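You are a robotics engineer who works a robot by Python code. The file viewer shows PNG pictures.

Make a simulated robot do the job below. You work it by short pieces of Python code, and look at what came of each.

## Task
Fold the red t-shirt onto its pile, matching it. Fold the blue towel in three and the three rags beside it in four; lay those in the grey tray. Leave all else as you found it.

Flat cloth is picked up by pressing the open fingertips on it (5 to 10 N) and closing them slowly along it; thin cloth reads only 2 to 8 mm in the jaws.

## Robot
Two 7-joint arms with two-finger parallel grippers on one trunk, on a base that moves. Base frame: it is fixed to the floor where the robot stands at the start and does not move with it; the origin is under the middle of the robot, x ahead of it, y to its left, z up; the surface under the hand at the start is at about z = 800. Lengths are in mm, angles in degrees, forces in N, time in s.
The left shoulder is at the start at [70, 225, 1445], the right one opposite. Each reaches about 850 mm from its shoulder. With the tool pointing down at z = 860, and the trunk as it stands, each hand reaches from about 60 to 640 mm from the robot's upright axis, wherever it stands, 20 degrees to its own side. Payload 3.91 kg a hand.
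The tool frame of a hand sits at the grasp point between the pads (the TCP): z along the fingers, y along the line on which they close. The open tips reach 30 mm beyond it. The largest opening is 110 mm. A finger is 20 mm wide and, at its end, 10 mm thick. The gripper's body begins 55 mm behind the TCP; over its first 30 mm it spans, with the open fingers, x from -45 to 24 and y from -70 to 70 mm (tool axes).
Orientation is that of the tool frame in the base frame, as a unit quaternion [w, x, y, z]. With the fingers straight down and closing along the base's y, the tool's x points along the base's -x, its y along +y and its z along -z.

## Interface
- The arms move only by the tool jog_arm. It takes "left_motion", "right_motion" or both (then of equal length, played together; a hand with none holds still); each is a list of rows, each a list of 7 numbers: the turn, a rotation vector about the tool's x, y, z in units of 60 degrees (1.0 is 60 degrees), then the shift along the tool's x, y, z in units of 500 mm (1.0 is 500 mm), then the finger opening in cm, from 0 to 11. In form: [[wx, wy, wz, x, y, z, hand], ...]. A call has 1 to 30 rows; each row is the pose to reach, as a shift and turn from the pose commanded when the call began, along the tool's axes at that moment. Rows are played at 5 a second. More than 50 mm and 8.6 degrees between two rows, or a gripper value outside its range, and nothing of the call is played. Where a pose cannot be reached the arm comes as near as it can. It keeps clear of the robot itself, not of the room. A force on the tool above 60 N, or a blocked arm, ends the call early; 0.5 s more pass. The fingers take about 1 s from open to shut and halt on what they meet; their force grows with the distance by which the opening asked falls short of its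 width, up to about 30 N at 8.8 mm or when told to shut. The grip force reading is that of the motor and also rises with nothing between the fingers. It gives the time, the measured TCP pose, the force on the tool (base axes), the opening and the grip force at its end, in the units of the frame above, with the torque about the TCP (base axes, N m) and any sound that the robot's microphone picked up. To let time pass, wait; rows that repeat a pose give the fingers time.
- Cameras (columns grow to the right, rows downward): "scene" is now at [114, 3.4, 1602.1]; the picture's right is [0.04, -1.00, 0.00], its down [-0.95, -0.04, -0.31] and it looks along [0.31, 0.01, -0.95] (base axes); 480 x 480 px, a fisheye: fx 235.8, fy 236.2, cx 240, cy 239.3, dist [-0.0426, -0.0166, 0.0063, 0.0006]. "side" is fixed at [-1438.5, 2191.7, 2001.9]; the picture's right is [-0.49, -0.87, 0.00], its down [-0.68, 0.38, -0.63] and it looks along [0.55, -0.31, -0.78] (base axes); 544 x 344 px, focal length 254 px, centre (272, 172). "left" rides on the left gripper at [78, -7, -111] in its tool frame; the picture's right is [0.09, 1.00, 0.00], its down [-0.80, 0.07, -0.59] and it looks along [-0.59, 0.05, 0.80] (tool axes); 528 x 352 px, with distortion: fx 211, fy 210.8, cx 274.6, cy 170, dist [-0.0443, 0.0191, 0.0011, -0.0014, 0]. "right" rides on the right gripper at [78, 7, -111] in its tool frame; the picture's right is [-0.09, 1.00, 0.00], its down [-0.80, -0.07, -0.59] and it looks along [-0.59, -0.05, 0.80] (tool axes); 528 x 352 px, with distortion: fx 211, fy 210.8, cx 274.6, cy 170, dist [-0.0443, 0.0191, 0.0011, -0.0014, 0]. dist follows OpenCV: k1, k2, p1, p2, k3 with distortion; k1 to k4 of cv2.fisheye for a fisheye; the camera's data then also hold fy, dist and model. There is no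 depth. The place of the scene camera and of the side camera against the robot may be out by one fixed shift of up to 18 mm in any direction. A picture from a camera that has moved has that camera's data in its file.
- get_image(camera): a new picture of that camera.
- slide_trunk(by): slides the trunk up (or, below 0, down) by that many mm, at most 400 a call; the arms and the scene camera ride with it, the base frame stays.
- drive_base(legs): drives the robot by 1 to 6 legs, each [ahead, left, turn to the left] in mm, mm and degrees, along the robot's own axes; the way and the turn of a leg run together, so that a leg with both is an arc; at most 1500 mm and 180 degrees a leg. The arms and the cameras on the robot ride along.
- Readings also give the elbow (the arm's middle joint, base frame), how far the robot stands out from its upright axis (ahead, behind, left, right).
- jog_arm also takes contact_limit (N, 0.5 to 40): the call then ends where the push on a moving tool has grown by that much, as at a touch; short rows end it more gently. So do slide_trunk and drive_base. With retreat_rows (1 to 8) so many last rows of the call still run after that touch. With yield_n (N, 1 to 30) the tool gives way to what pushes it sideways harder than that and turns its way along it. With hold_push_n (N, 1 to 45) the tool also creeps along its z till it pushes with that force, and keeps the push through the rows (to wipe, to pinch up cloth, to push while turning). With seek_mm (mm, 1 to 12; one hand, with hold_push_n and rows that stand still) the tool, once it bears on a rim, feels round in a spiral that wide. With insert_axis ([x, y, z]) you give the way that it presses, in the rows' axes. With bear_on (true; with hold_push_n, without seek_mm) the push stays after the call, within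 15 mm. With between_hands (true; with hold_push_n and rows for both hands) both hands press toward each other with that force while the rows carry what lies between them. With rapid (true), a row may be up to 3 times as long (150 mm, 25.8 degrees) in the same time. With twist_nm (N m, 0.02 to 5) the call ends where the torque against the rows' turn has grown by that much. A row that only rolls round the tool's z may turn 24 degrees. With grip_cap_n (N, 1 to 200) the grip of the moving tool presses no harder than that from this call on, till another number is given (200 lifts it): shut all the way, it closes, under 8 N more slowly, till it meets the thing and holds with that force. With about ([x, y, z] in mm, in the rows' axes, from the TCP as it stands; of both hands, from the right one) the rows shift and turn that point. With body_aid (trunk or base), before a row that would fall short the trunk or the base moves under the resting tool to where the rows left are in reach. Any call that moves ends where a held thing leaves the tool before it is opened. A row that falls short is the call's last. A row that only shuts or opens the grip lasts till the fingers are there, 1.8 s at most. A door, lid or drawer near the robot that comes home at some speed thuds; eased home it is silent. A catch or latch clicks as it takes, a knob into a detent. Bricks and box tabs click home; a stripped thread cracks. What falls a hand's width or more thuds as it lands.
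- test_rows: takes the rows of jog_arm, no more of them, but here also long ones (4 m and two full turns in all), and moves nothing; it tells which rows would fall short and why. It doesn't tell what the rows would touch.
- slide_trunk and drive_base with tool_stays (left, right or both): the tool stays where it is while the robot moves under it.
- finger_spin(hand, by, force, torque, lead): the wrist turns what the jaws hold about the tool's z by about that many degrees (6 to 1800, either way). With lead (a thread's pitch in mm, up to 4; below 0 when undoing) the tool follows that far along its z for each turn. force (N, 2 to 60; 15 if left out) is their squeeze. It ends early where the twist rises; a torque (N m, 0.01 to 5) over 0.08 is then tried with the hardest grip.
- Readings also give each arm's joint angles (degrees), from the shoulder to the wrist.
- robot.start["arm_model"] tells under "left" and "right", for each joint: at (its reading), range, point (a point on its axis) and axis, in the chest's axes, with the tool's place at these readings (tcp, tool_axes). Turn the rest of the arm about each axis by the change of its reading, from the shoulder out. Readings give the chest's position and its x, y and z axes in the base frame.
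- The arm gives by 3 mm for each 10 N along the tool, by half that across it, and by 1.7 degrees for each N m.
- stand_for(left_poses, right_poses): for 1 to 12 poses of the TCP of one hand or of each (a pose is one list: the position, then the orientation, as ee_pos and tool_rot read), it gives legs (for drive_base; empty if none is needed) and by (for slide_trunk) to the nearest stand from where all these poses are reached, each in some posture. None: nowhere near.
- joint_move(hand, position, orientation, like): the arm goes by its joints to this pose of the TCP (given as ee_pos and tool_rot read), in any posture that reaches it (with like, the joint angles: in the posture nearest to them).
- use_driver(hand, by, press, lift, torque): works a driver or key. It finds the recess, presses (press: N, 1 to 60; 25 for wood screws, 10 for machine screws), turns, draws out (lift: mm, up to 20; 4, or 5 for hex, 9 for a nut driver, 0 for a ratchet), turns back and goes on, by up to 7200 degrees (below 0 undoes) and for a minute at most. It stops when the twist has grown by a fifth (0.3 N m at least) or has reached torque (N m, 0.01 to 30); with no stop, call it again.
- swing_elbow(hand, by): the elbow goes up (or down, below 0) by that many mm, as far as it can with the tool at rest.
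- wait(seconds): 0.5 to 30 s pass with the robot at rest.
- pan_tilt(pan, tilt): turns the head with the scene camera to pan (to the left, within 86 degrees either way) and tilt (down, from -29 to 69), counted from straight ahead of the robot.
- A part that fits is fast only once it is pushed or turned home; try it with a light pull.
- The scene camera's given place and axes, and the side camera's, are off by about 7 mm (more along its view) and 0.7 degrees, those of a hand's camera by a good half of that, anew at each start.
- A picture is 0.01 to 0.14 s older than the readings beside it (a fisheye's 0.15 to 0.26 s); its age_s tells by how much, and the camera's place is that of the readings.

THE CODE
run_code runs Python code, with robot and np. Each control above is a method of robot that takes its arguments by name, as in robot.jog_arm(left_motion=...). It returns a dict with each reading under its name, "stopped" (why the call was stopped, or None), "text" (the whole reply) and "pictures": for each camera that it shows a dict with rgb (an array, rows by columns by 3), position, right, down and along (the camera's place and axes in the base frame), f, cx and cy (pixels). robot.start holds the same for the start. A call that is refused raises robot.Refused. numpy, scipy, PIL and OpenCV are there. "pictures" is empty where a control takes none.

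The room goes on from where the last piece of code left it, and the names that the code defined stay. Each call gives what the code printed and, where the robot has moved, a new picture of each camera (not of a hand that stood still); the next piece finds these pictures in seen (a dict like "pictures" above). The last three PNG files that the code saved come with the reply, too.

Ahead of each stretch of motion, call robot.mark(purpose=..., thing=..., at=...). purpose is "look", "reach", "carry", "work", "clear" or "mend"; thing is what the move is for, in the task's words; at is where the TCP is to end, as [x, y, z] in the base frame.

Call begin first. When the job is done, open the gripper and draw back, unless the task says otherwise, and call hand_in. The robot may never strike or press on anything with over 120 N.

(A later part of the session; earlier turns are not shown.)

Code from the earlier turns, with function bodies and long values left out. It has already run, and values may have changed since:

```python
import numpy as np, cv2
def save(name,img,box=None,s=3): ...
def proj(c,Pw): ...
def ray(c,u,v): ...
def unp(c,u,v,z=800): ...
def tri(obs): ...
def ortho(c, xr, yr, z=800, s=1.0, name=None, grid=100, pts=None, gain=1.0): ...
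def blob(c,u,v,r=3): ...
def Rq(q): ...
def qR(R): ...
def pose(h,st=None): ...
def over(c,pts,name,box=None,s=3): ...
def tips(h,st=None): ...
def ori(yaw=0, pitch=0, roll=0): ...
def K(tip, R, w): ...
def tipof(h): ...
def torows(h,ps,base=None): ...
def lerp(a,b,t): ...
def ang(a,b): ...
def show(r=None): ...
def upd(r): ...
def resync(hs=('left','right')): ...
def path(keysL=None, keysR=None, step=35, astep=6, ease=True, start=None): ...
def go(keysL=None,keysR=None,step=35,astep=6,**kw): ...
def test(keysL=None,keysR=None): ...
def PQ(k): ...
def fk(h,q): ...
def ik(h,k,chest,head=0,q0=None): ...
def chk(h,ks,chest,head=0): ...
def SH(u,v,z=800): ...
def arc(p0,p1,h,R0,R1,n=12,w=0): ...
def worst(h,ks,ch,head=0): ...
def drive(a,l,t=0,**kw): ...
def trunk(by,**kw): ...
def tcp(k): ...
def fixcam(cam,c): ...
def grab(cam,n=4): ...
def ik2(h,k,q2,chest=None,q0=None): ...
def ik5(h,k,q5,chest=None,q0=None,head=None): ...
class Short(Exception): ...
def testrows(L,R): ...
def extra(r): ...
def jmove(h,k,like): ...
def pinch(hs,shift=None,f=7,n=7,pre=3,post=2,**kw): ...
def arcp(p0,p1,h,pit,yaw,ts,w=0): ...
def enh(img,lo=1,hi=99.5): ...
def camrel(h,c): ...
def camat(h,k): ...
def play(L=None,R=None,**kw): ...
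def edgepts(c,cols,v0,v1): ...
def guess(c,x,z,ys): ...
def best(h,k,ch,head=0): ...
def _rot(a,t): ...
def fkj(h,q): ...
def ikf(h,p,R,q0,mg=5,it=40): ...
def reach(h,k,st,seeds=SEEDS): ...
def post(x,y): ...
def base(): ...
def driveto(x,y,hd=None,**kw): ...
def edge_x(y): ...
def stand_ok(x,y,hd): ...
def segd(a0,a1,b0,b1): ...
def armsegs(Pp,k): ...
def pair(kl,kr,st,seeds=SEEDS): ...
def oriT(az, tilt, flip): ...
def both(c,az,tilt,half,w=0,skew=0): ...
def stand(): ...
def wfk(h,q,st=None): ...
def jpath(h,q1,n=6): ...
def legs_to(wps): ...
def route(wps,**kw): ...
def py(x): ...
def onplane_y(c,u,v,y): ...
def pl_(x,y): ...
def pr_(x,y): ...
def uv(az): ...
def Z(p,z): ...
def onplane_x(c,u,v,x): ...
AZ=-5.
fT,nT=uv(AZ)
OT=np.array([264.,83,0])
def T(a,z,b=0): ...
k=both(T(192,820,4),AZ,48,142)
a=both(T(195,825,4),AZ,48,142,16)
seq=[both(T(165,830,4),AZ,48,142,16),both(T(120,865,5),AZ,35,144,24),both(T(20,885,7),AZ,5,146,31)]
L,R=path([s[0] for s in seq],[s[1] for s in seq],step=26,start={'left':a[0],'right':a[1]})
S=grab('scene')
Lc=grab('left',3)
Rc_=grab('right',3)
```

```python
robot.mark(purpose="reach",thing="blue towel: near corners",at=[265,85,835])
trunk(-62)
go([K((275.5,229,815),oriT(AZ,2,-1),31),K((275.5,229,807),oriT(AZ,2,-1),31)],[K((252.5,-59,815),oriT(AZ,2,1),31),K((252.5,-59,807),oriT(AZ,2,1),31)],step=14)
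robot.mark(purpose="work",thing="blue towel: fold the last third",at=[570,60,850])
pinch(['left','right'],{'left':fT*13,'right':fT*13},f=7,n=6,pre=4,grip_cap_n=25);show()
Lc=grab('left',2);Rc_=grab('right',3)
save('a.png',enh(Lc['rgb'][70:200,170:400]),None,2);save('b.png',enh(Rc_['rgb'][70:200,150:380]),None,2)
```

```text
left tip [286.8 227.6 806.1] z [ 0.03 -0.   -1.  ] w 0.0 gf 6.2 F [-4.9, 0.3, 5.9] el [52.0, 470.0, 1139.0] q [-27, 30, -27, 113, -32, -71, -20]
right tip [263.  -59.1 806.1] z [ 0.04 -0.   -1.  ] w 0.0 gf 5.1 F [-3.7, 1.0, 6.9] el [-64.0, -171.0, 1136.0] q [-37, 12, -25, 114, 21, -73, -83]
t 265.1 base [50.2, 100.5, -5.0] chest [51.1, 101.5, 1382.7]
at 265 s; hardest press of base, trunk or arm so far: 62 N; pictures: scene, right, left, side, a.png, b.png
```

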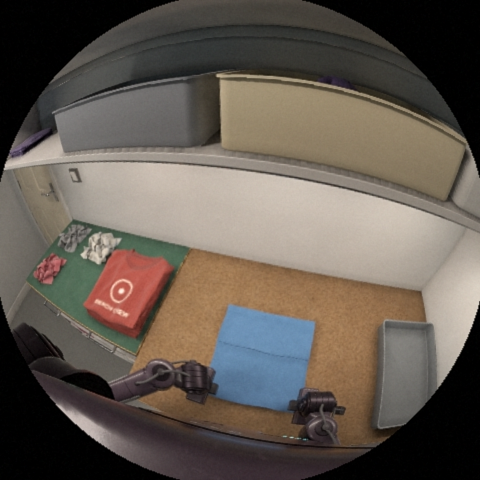

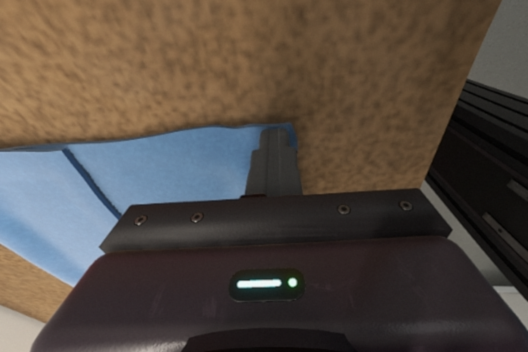

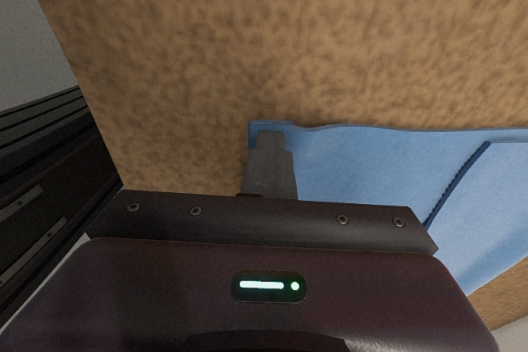

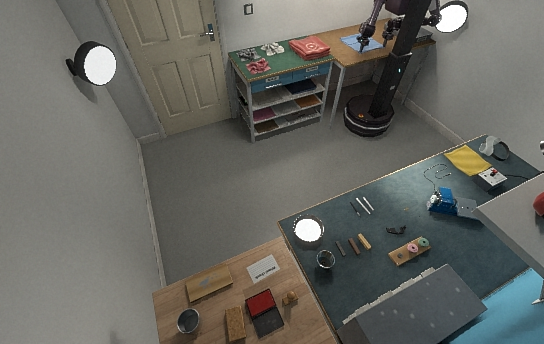

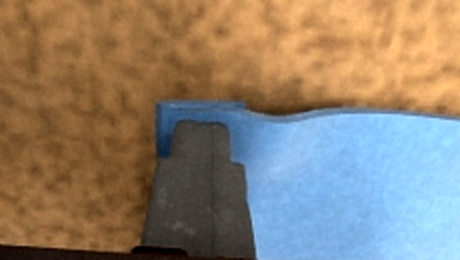

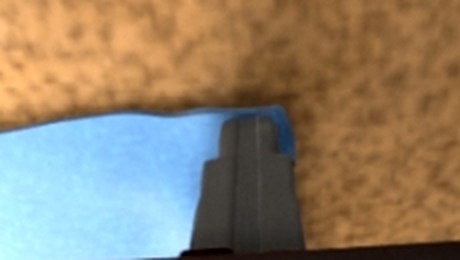

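```python
robot.mark(purpose="mend",thing="blue towel: pinch the near corners again",at=[310,85,835])
pl=np.array([286.8,229,0]);pr=np.array([263,-58,0])
go([K(Z(pl,812),oriT(AZ,1,-1),0),K(Z(pl+fT*15,811),oriT(AZ,1,-1),38)],[K(Z(pr,812),oriT(AZ,1,1),0),K(Z(pr+fT*15,811),oriT(AZ,1,1),38)],step=8)
pinch(['left','right'],{'left':fT*14,'right':fT*14},f=9,n=8,pre=5,grip_cap_n=25);show()
Lc=grab('left',2);Rc_=grab('right',3)
save('a.png',enh(Lc['rgb'][70:200,170:400]),None,3);save('b.png',enh(Rc_['rgb'][70:200,150:380]),None,3)
```

```text
left tip [315.1 225.5 807.8] z [ 0.01 -0.   -1.  ] w 8.9 gf 23.3 F [-4.2, -3.0, 11.7] el [52.0, 433.0, 1120.0] q [-25, 22, -20, 110, -40, -75, -22]
right tip [293.4 -60.7 804.5] z [ 0.02 -0.   -1.  ] w 7.3 gf 25.2 F [-2.4, 1.0, 8.6] el [-40.0, -160.9, 1120.0] q [-31, 10, -23, 110, 19, -76, -84]
t 270.2 base [50.3, 100.5, -5.0] chest [50.8, 101.1, 1382.8]
at 270 s; hardest press of base, trunk or arm so far: 62 N; pictures: scene, right, left, side, a.png, b.png
```

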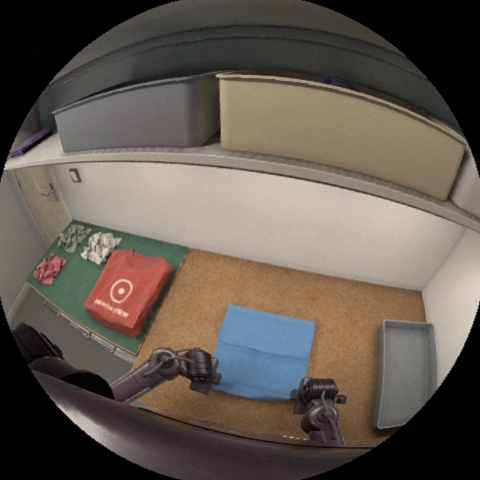

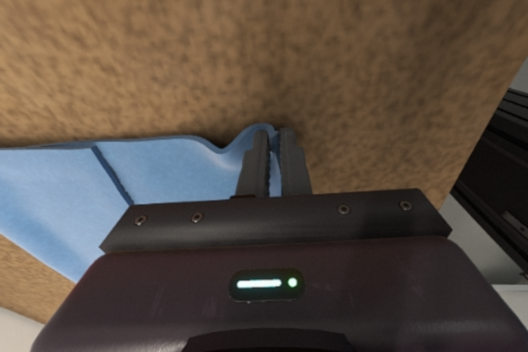

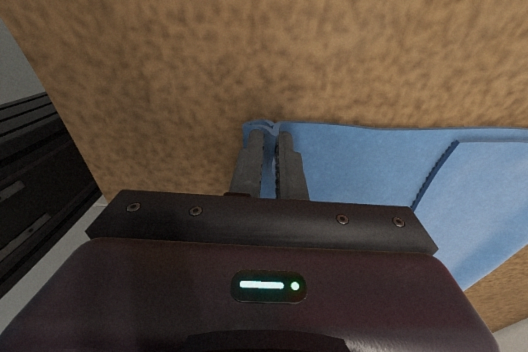

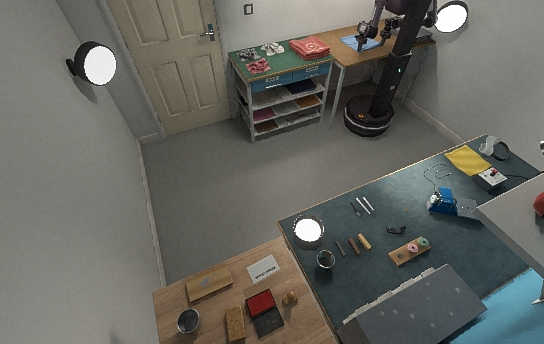

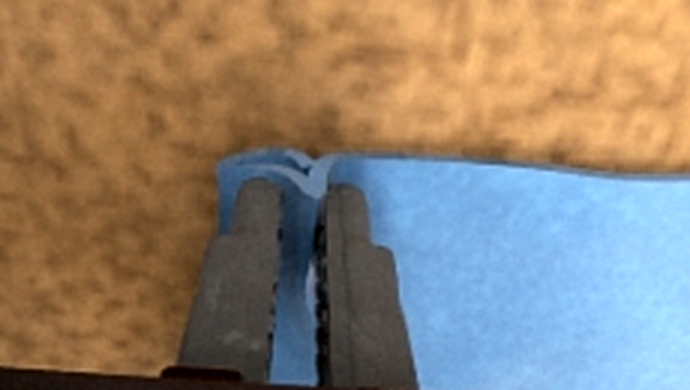

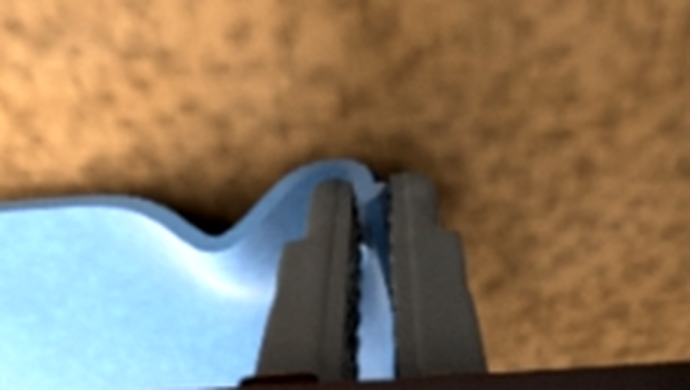

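```python
pl=tipof('left');pr=tipof('right')
def two(d,z,t,w=0): return K(Z(pl+fT*d,z),oriT(AZ,t,-1),w),K(Z(pr+fT*d,z),oriT(AZ,t,1),w)
robot.mark(purpose="work",thing="blue towel: fold the last third",at=[540,60,850])
seq=[two(4,825,0),two(35,862,-5),two(90,885,-12),two(140,885,-15)]
go([s[0] for s in seq],[s[1] for s in seq],step=24);show()
S=grab('scene');ortho(S,(150,750),(-200,350),z=806,s=1.4,name='c.png',grid=50)
Lc=grab('left',2);Rc_=grab('right',3)
save('a.png',enh(Lc['rgb'][50:200,170:400]),None,3);save('b.png',enh(Rc_['rgb'][50:200,150:380]),None,3)
```

```text
left tip [457.6 214.7 880.7] z [-0.25  0.02 -0.97] w 5.9 gf 26.3 F [-0.7, -0.2, -1.4] el [405.0, 433.0, 1293.0] q [72, 31, -105, 85, -73, -2, 55]
right tip [435.  -72.7 881.2] z [-0.26  0.02 -0.96] w 5.9 gf 27.3 F [0.5, 0.6, -0.4] el [134.0, -129.0, 1084.0] q [2, 0, -16, 93, 15, -110, -88]
t 274.9 base [50.3, 100.5, -5.0] chest [57.4, 101.2, 1382.6]
at 275 s; hardest press of base, trunk or arm so far: 62 N; pictures: scene, right, left, side, c.png, a.png, b.png
```

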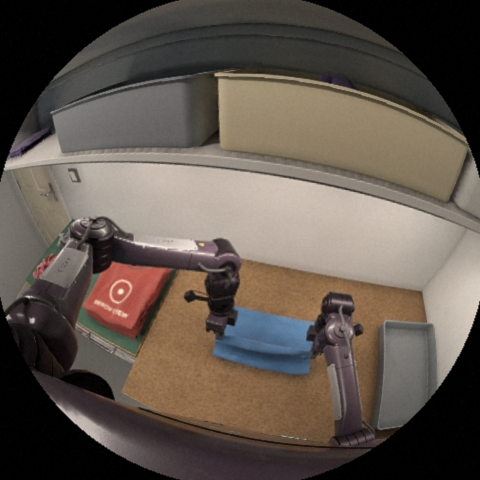

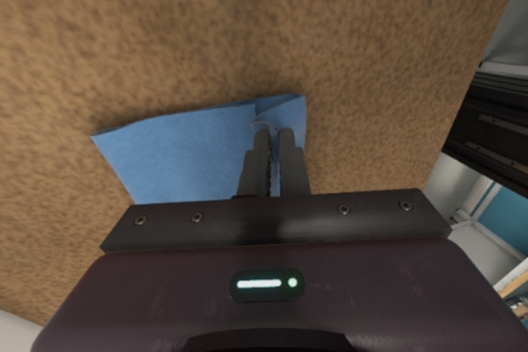

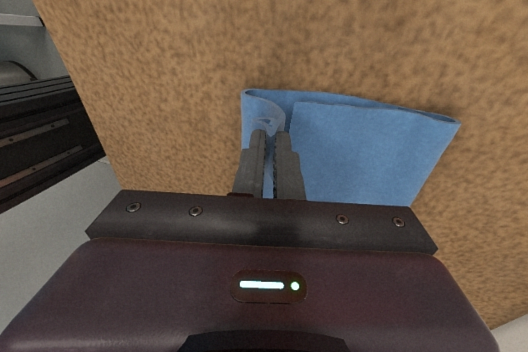

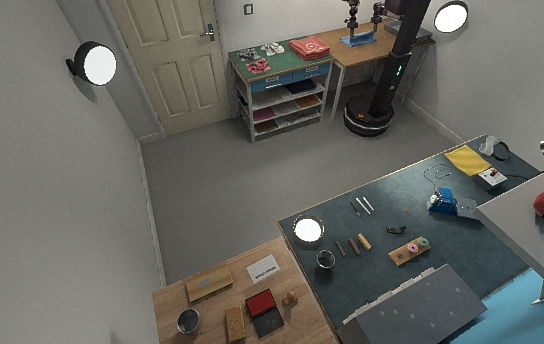

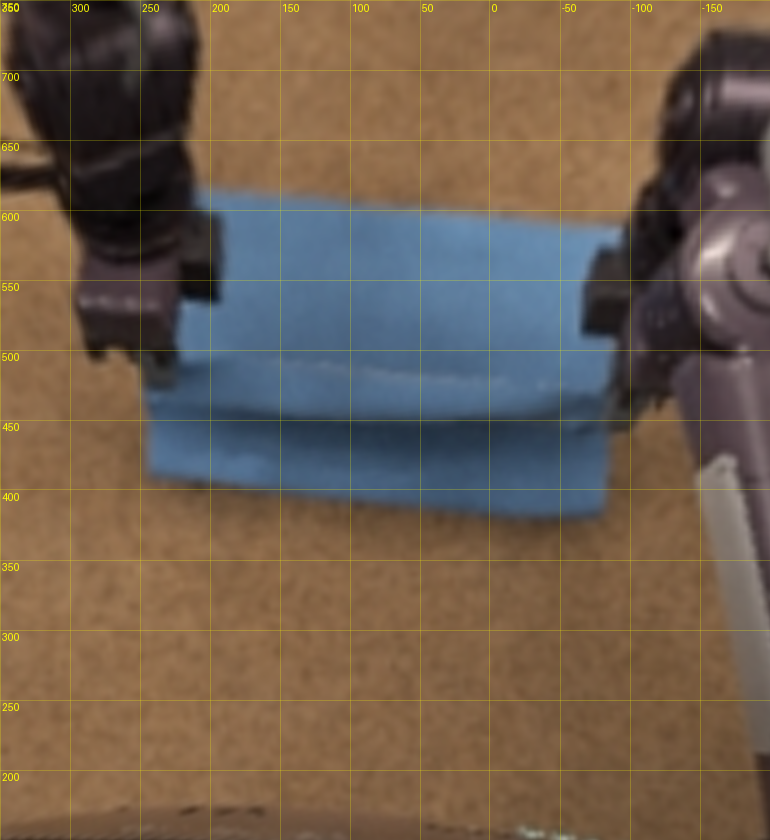

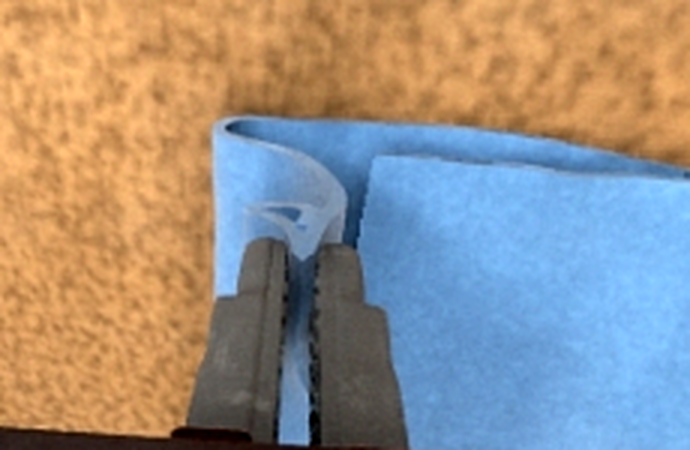

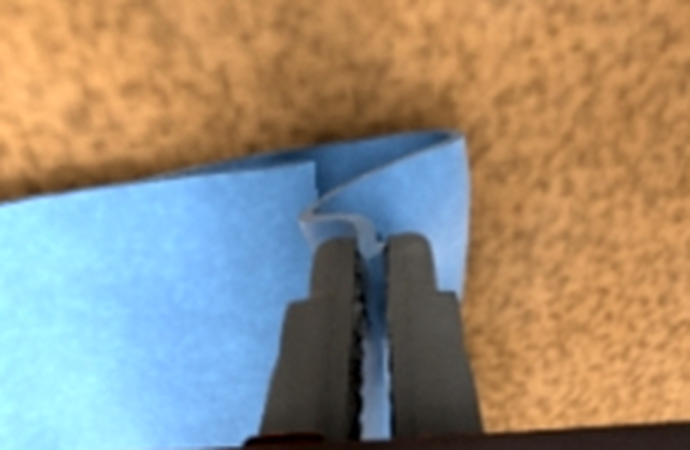

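```python
seq=[two(195,868,-20),two(236,832,-26)]
L,R=path([s[0] for s in seq],[s[1] for s in seq],step=20);t=testrows(L,R);print(t)
if 'every' not in t:
    seq=[two(195,868,-15),two(236,832,-20)]
    L,R=path([s[0] for s in seq],[s[1] for s in seq],step=20)
play(L,R);show()
S=grab('scene');ortho(S,(300,750),(-200,350),z=810,s=1.4,name='c.png',grid=50)
Lc=grab('left',2);Rc_=grab('right',3)
save('a.png',enh(Lc['rgb'][50:200,130:400]),None,3);save('b.png',enh(Rc_['rgb'][50:200,150:420]),None,3)
```

```text
left hand would fall short: row 8 (row 8: joint 3 at its end (1 is at the shoulder); short by 7.0 mm and 1.0 degrees; another posture of the arm reaches the last pose; with body_aid the robot looks for a place from which the rows are in reach)
left tip [550.8 205.9 832.1] z [-0.34  0.03 -0.94] w 5.9 gf 26.0 F [-0.3, -1.9, -0.2] el [417.0, 294.0, 1264.0] q [69, 3, -118, 31, -73, 23, 32]
right tip [528.6 -81.2 831.4] z [-0.34  0.03 -0.94] w 5.9 gf 27.4 F [1.5, 2.2, 0.7] el [249.0, -108.0, 1121.0] q [25, -6, -9, 55, 11, -100, -90]
t 277.9 base [50.3, 100.5, -5.0] chest [58.8, 100.8, 1382.5]
at 278 s; hardest press of base, trunk or arm so far: 62 N; pictures: scene, right, left, side, c.png, a.png, b.png
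```

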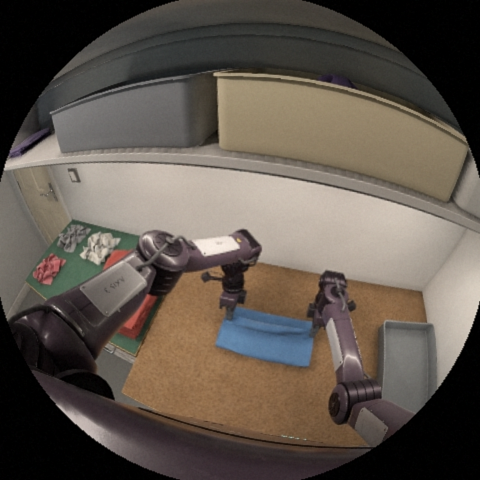

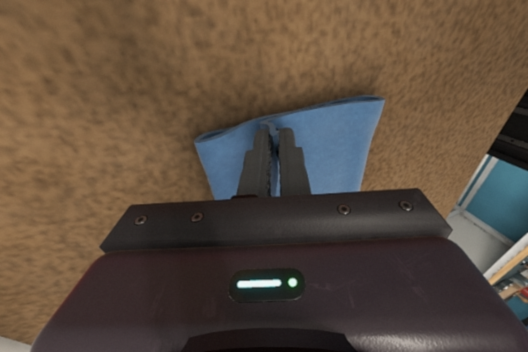

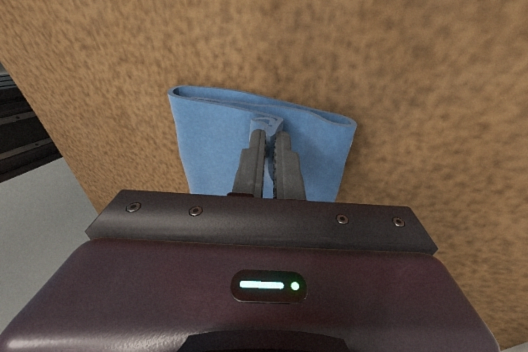

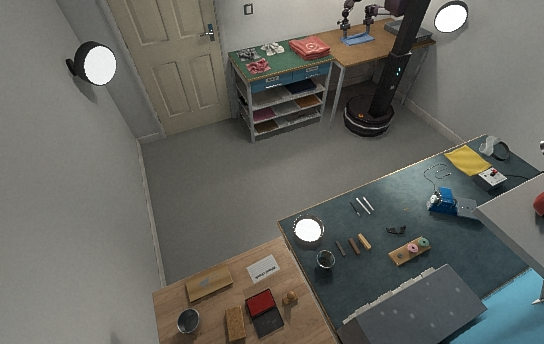

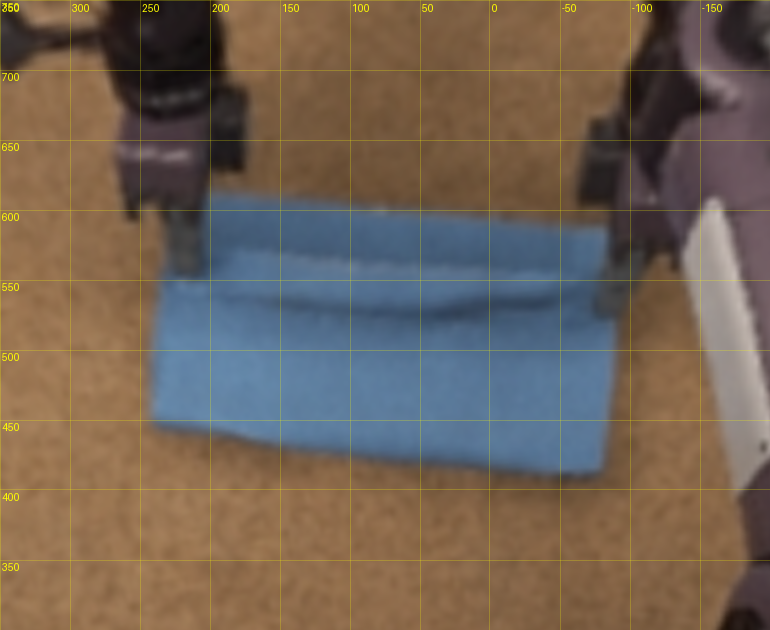

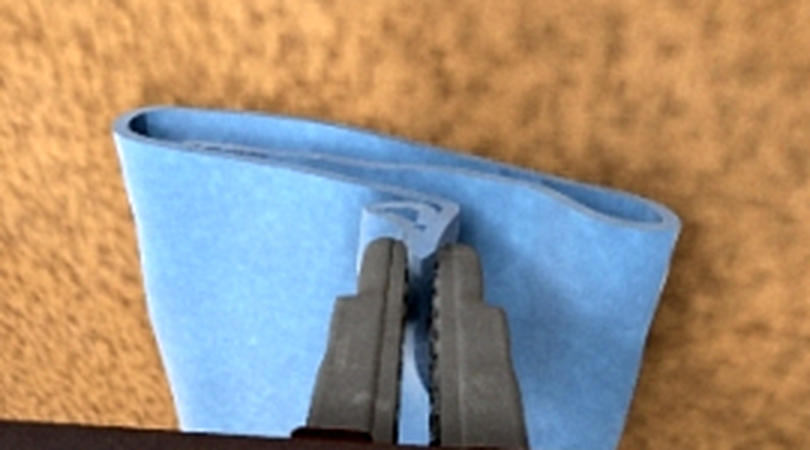

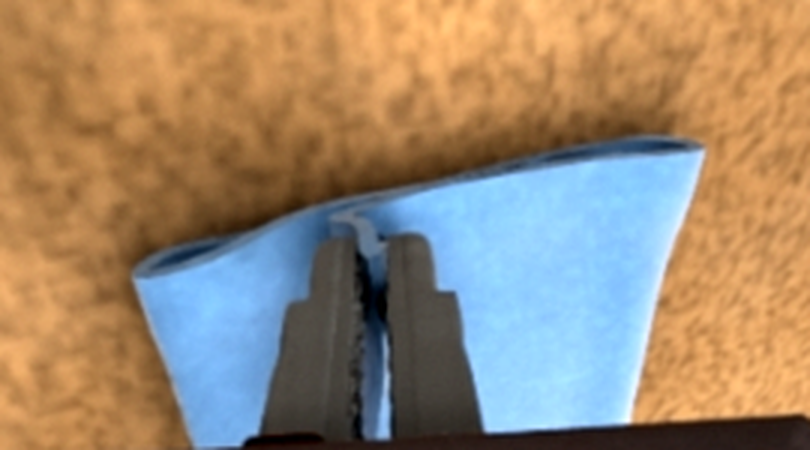

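```python
robot.mark(purpose="clear",thing="blue towel",at=[560,60,920])
a=two(245,831,-17,24)
seq=[two(272,826,-8,24),two(312,824,0,24),two(318,860,5,24),two(270,925,5,24)]
L,R=path([s[0] for s in seq],[s[1] for s in seq],step=18,start={'left':a[0],'right':a[1]})
play([a[0]]*4+L,[a[1]]*4+R);show()
S=grab('scene');ortho(S,(300,750),(-200,350),z=812,s=1.4,name='c.png',grid=50)
Lc=grab('left',2);Rc_=grab('right',3)
save('a.png',enh(Lc['rgb'][50:200,130:400]),None,3);save('b.png',enh(Rc_['rgb'][50:200,150:420]),None,3)
```

```text
left tip [583.8 201.4 925.1] z [ 0.09 -0.01 -1.  ] w 24.0 gf 0.0 F [-0.1, 0.6, -0.4] el [418.0, 428.0, 1333.0] q [81, 30, -107, 83, -64, -10, 53]
right tip [562.8 -83.3 923.8] z [ 0.08 -0.01 -1.  ] w 24.0 gf 0.0 F [0.4, 0.7, -0.4] el [187.0, -129.0, 1095.0] q [13, 0, -15, 89, 12, -96, -87]
t 282.2 base [50.3, 100.5, -5.0] chest [58.5, 101.0, 1382.8]
at 282 s; hardest press of base, trunk or arm so far: 62 N; pictures: scene, right, left, side, c.png, a.png, b.png
```

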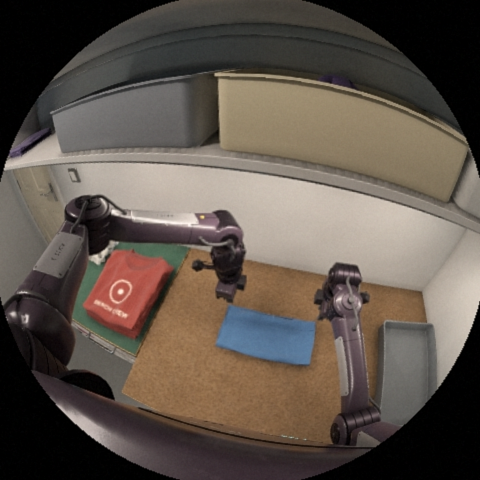

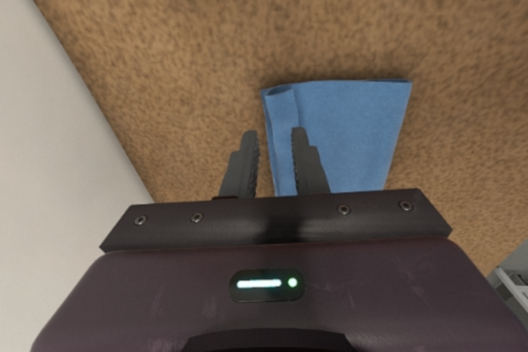

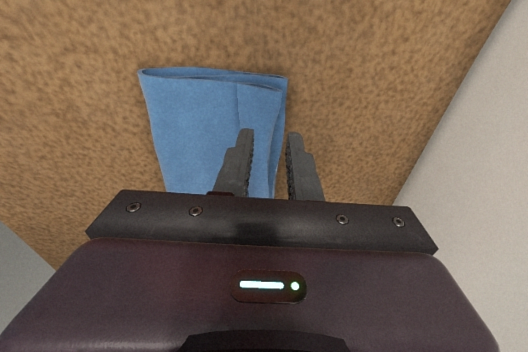

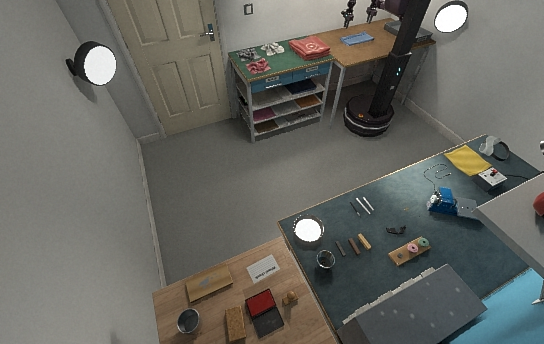

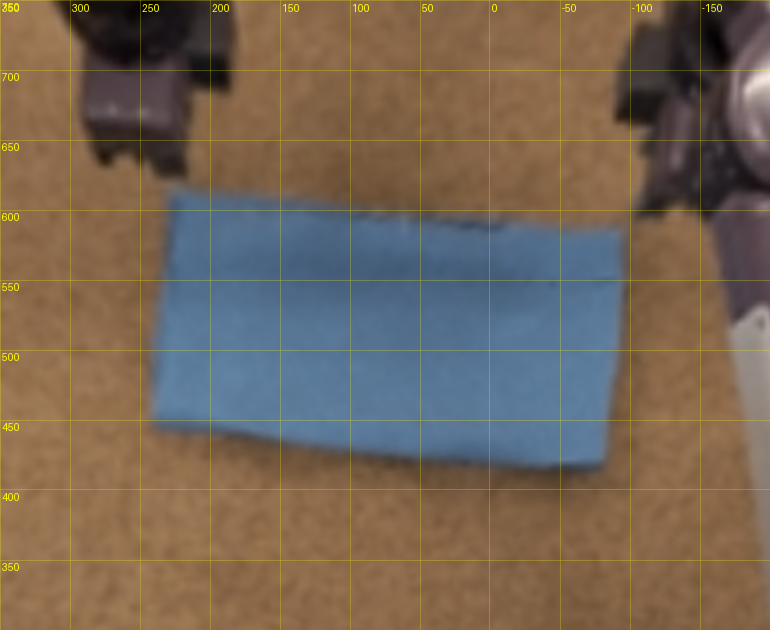

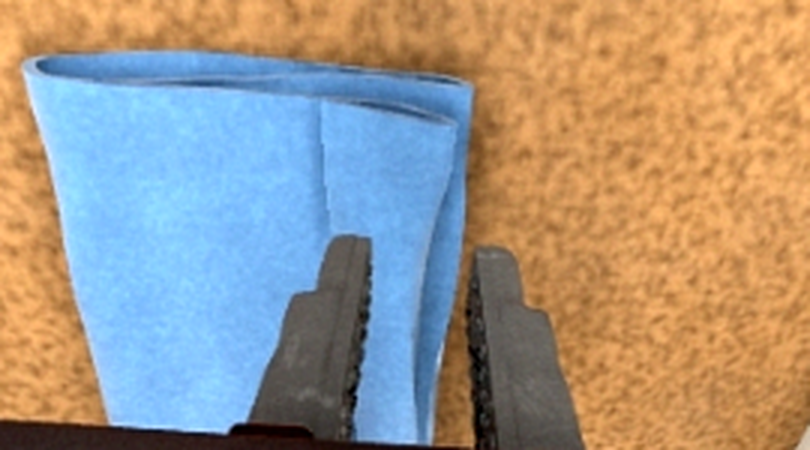

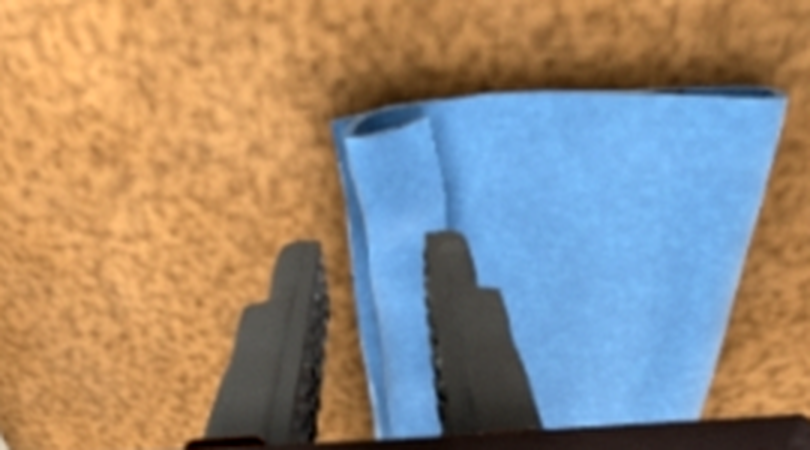

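```python
print([((unp(Lc,130+x/3,50+y/3,z)-OT)@fT).round() for x,y,z in[(322,100,815),(330,220,815),(455,125,822),(472,85,808),(25,65,810)]])
print([((unp(Rc_,150+x/3,50+y/3,z)-OT)@fT).round() for x,y,z in[(430,110,815),(445,220,815),(347,135,825),(333,122,808),(786,95,810)]])
robot.mark(purpose="mend",thing="blue towel: turned-back end",at=[640,50,850])
k=both(T(258,850,5),AZ,-4,95,0);k2=both(T(258,824,5),AZ,-4,95,0)
go([k[0],k2[0]],[k[1],k2[1]],step=28)
k=both(T(258,806,5),AZ,-4,95,0)
go([k[0]],[k[1]],step=2.5,contact_limit=5);show()
```

```text
[np.float64(279.0), np.float64(282.0), np.float64(329.0), np.float64(336.0), np.float64(173.0)]
[np.float64(300.0), np.float64(295.0), np.float64(331.0), np.float64(339.0), np.float64(168.0)]
>> stopped in row 10 (right hand): the force on the tool changed by as much as was asked; the commanded pose now lies on the row's line, as far along as the tool got
STOPPED stopped in row 10 (right hand): the force on the tool changed by as much as was asked; the commanded pose now lies on the row's line, as far along as the tool got
STOPPED: stopped in row 10 (right hand): the force on the tool changed by as much as was asked; the commanded pose now lies on the row's line, as far along as the tool got
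left tip [529.3 159.  810.9] z [-0.07  0.   -1.  ] w 0.0 gf 7.0 F [-0.3, 0.3, 3.2] el [416.0, 357.0, 1265.0] q [68, 15, -111, 64, -59, -5, 50]
right tip [512.8 -30.  811.3] z [-0.07  0.   -1.  ] w 0.0 gf 6.2 F [-0.7, 0.8, 2.3] el [178.0, -103.0, 1094.0] q [11, -5, -18, 72, 11, -87, -82]
t 286.6 base [50.3, 100.5, -5.0] chest [56.9, 101.1, 1383.4]
at 287 s; hardest press of base, trunk or arm so far: 62 N; pictures: scene, right, left, side
```

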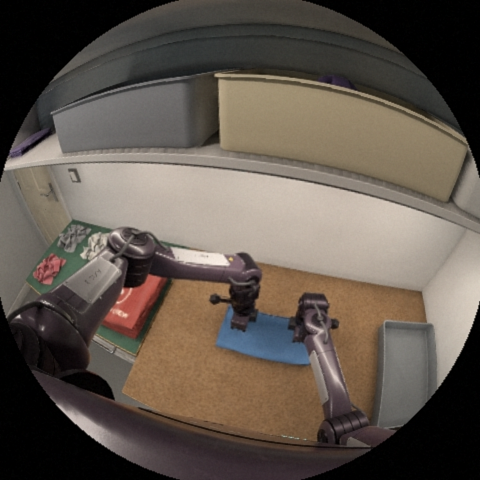

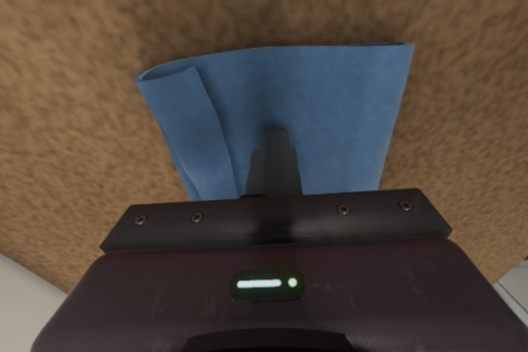

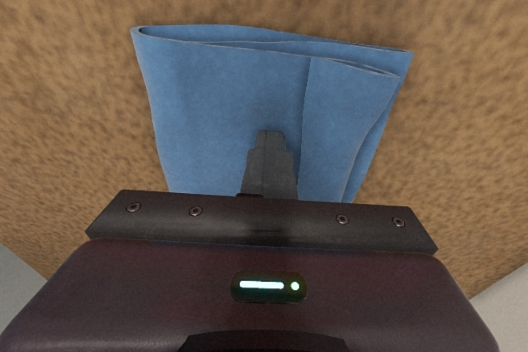

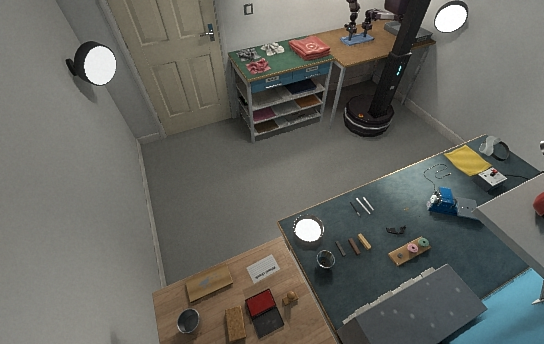

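```python
seq=[both(T(262,814,5),AZ,-4,95,0),both(T(285,814.5,5),AZ,-4,95,0),both(T(315,820,5),AZ,-3,95,0),both(T(372,823,5),AZ,3,95,0)]
go([s[0] for s in seq],[s[1] for s in seq],step=10)
seq=[both(T(378,860,5),AZ,5,105,10),both(T(372,895,5),AZ,5,135,30)]
go([s[0] for s in seq],[s[1] for s in seq],step=25);show()
S=grab('scene');ortho(S,(300,750),(-200,350),z=810,s=1.4,name='c.png',grid=50)
Lc=grab('left',2);Rc_=grab('right',3)
save('a.png',enh(Lc['rgb'][50:200,60:330]),None,3);save('b.png',enh(Rc_['rgb'][50:200,220:490]),None,3)
```

```text
left tip [646.6 190.  894.7] z [ 0.09 -0.   -1.  ] w 30.0 gf 0.0 F [1.3, 1.1, -0.7] el [431.0, 370.0, 1317.0] q [78, 18, -110, 60, -60, -2, 44]
right tip [622.6 -79.3 895.2] z [ 0.08 -0.01 -1.  ] w 30.0 gf 0.1 F [0.2, 0.3, -0.5] el [241.0, -116.0, 1118.0] q [24, -4, -12, 69, 6, -88, -83]
t 292.7 base [50.3, 100.5, -5.0] chest [59.1, 100.8, 1383.8]
at 293 s; hardest press of base, trunk or arm so far: 62 N; pictures: scene, right, left, side, c.png, a.png, b.png
```

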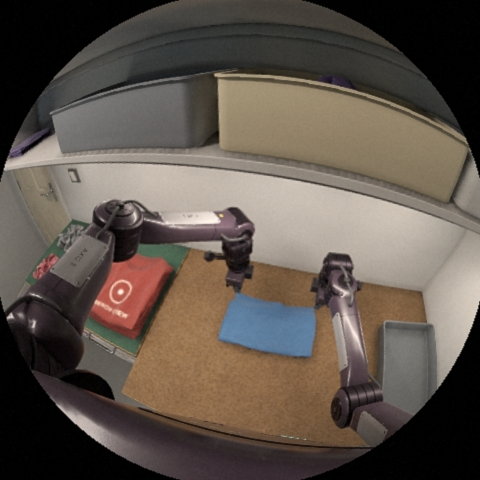

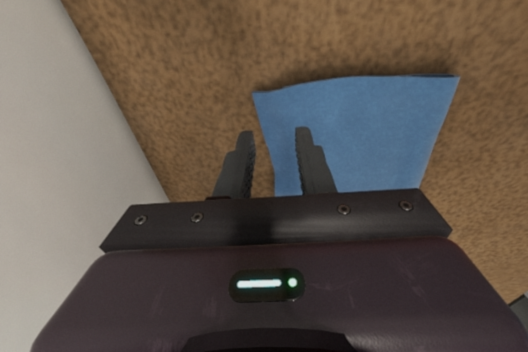

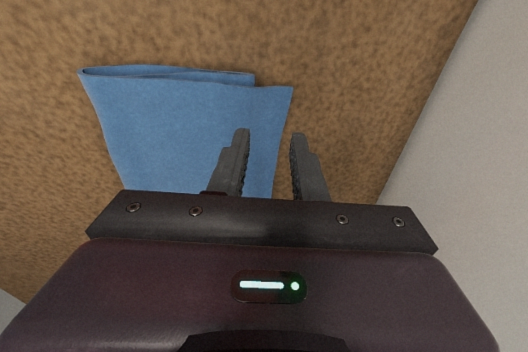

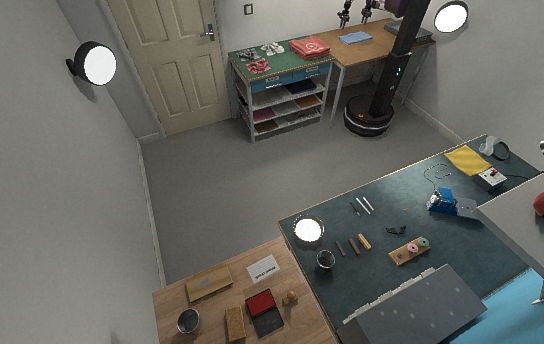

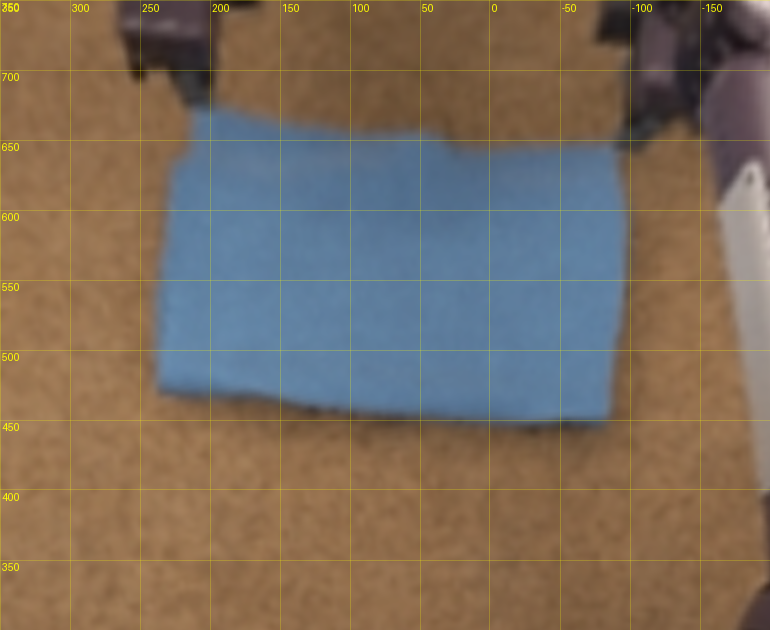

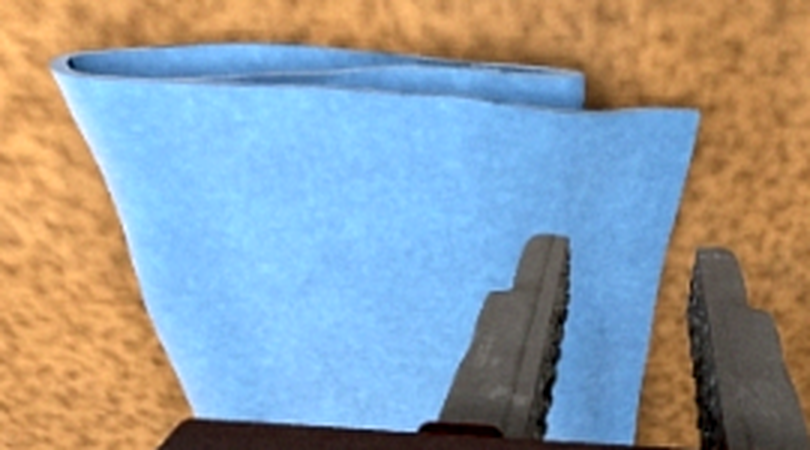

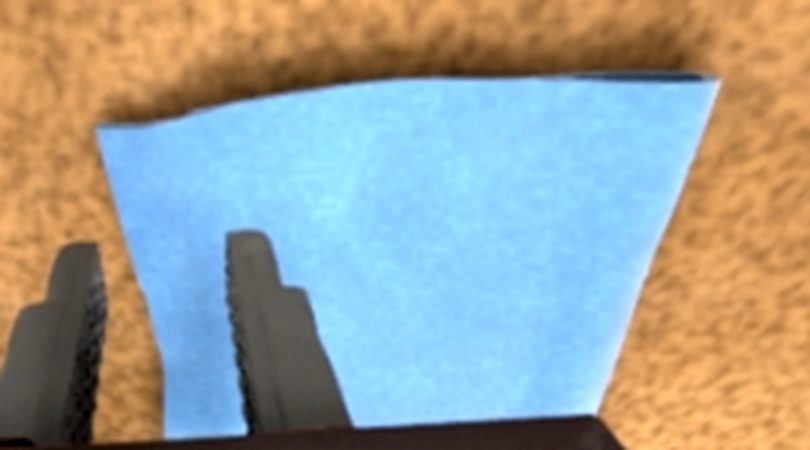

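```python
L_a,R_a=Lc,Rc_
driveto(118,96,-5,tool_stays='both')
k=(K((672,198,845),oriT(AZ,-4,-1),30),K((645,-76,845),oriT(AZ,-4,1),30))
go([k[0]],[k[1]],step=25);show()
Lc=grab('left',3);Rc_=grab('right',3)
ortho(Lc,(600,720),(140,260),z=805,s=4,name='a.png',grid=20,pts=tips('left'))
ortho(Rc_,(580,700),(-130,-10),z=805,s=4,name='b.png',grid=20,pts=tips('right'))
```

```text
left tip [673.5 197.1 845.1] z [-0.06  0.   -1.  ] w 30.0 gf 0.1 F [-0.9, -0.1, -3.0] el [483.0, 339.0, 1285.0] q [72, 13, -111, 47, -62, 6, 38]
right tip [646.1 -76.4 844.7] z [-0.07  0.   -1.  ] w 30.0 gf 0.2 F [0.5, 0.4, -1.5] el [301.0, -114.0, 1119.0] q [24, -5, -10, 61, 4, -88, -82]
t 296.7 base [110.5, 96.3, -4.7] chest [117.3, 95.8, 1383.8]
at 297 s; hardest press of base, trunk or arm so far: 62 N; pictures: scene, right, left, side, a.png, b.png
```

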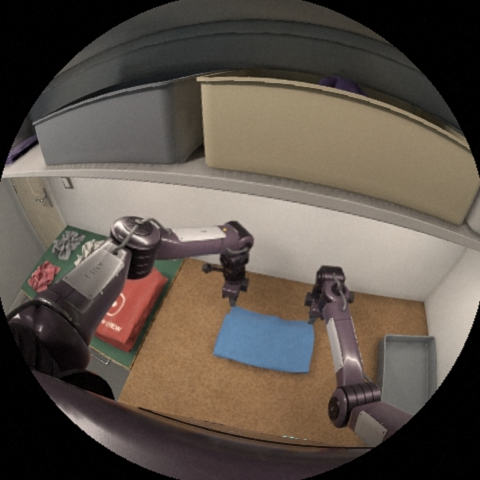

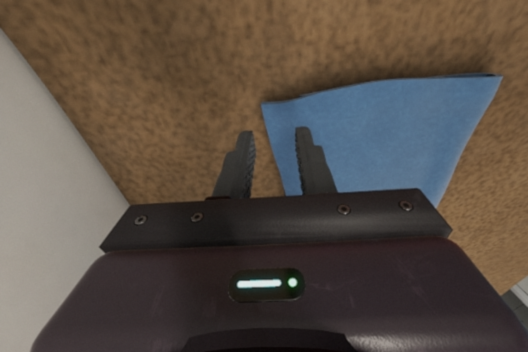

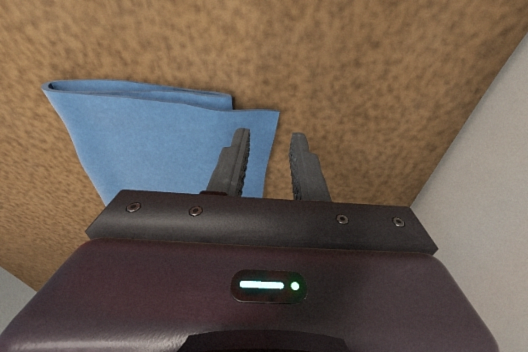

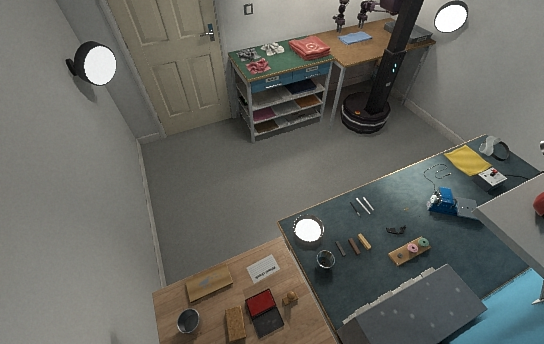

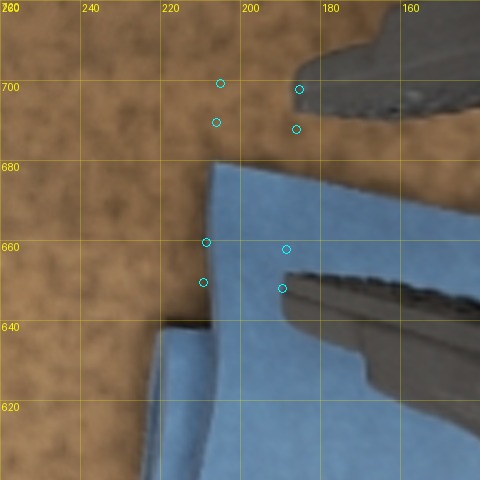

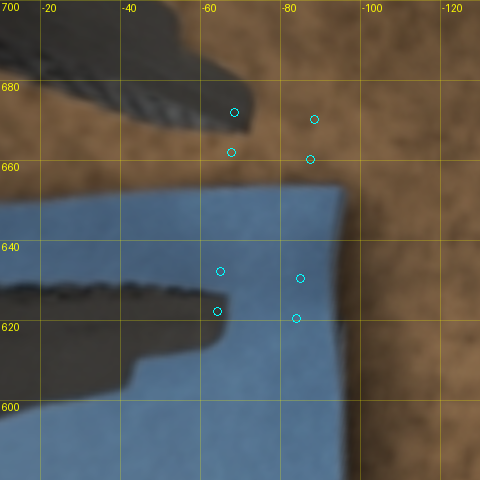

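```python
robot.mark(purpose="mend",thing="blue towel: even out the thirds",at=[640,60,850])
go([K((671,196,815),oriT(AZ,-5.5,-1),27),K((671,196,807),oriT(AZ,-5.5,-1),27)],[K((645,-81,815),oriT(AZ,-5.5,1),27),K((645,-81,807),oriT(AZ,-5.5,1),27)],step=16)
sh=-fT*11+np.array([0,0,1.0])
pinch(['left','right'],{'left':sh,'right':sh},f=7,n=5,pre=5,grip_cap_n=25);show()
Lc=grab('left',2);Rc_=grab('right',3)
save('a.png',enh(Lc['rgb'][70:200,170:400]),None,3);save('b.png',enh(Rc_['rgb'][70:200,150:380]),None,3)
```

```text
left tip [657.7 193.8 806.3] z [-0.09 -0.   -1.  ] w 2.7 gf 30.4 F [-1.5, -4.6, 10.0] el [473.0, 312.0, 1258.0] q [67, 8, -113, 36, -60, 9, 34]
right tip [635.  -81.  806.2] z [-0.09  0.01 -1.  ] w 5.1 gf 22.4 F [3.4, 0.3, 8.8] el [306.0, -114.0, 1122.0] q [25, -6, -9, 52, 3, -83, -82]
t 301.4 base [110.4, 96.2, -4.7] chest [113.5, 94.9, 1383.9]
at 301 s; hardest press of base, trunk or arm so far: 62 N; pictures: scene, right, left, side, a.png, b.png
```

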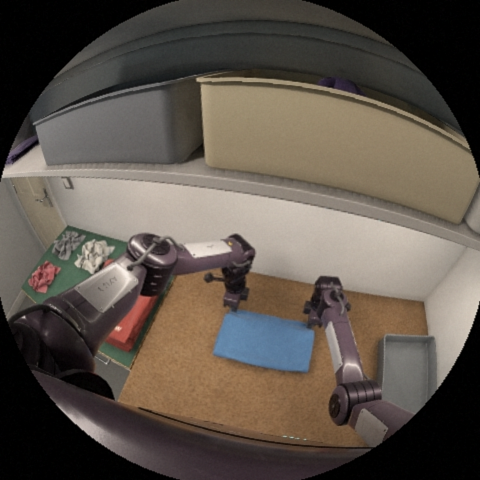

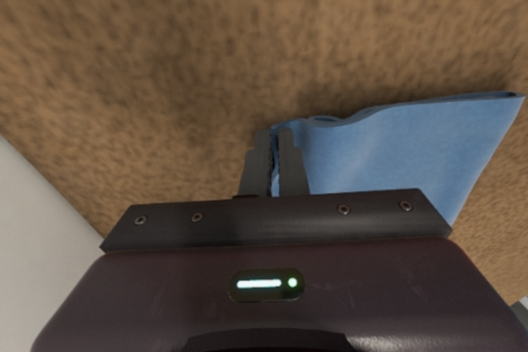

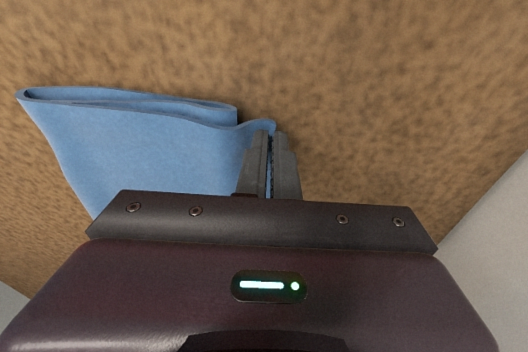

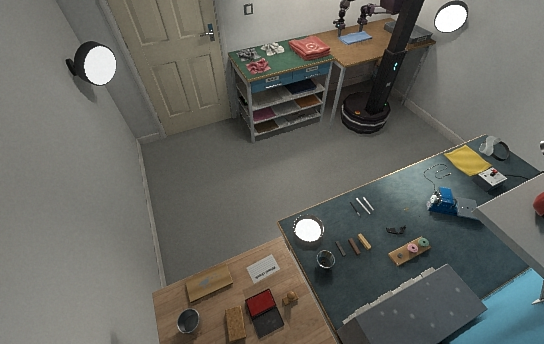

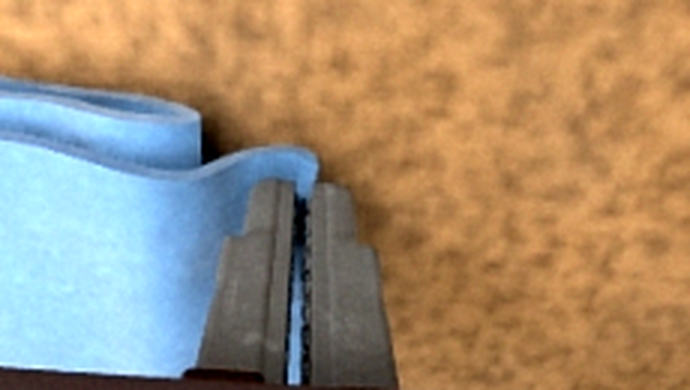

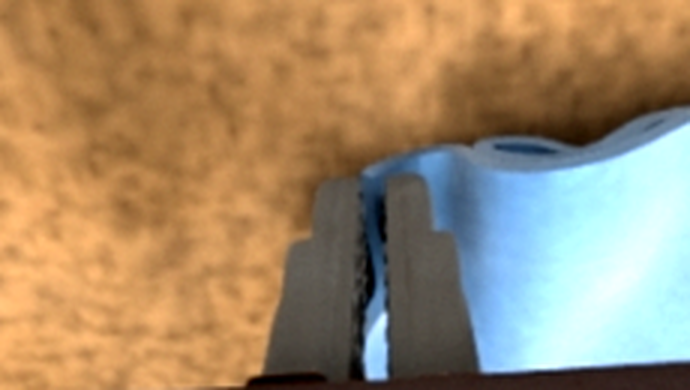

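```python
def tw(a,z,t,w=0,b=4): return both(T(a,z,b),AZ,t,140,w)
seq=[tw(378,835,-4,b=0),tw(335,910,3,b=1),tw(250,965,12),tw(150,968,22),tw(100,925,25),tw(135,915,18),tw(210,900,3),tw(285,868,-8),tw(335,836,-14,b=6)]
go([s[0] for s in seq],[s[1] for s in seq],step=30);show()
S=grab('scene');ortho(S,(300,750),(-200,350),z=810,s=1.4,name='c.png',grid=50)
Lc=grab('left',2);Rc_=grab('right',3)
save('a.png',enh(Lc['rgb'][50:200,30:330]),None,3);save('b.png',enh(Rc_['rgb'][50:200,220:520]),None,3)
```

```text
left tip [612.3 202.3 831. ] z [-0.24  0.03 -0.97] w 2.4 gf 29.7 F [1.0, 1.1, -1.1] el [483.0, 330.0, 1284.0] q [72, 11, -119, 49, -64, 16, 42]
right tip [585.6 -78.5 829.9] z [-0.24  0.02 -0.97] w 2.7 gf 25.4 F [0.7, 1.0, -0.2] el [287.0, -116.0, 1111.0] q [21, -5, -3, 61, -25, -97, -60]
t 308.4 base [110.5, 96.3, -4.7] chest [117.1, 95.5, 1383.0]
at 308 s; hardest press of base, trunk or arm so far: 62 N; pictures: scene, right, left, side, c.png, a.png, b.png
```

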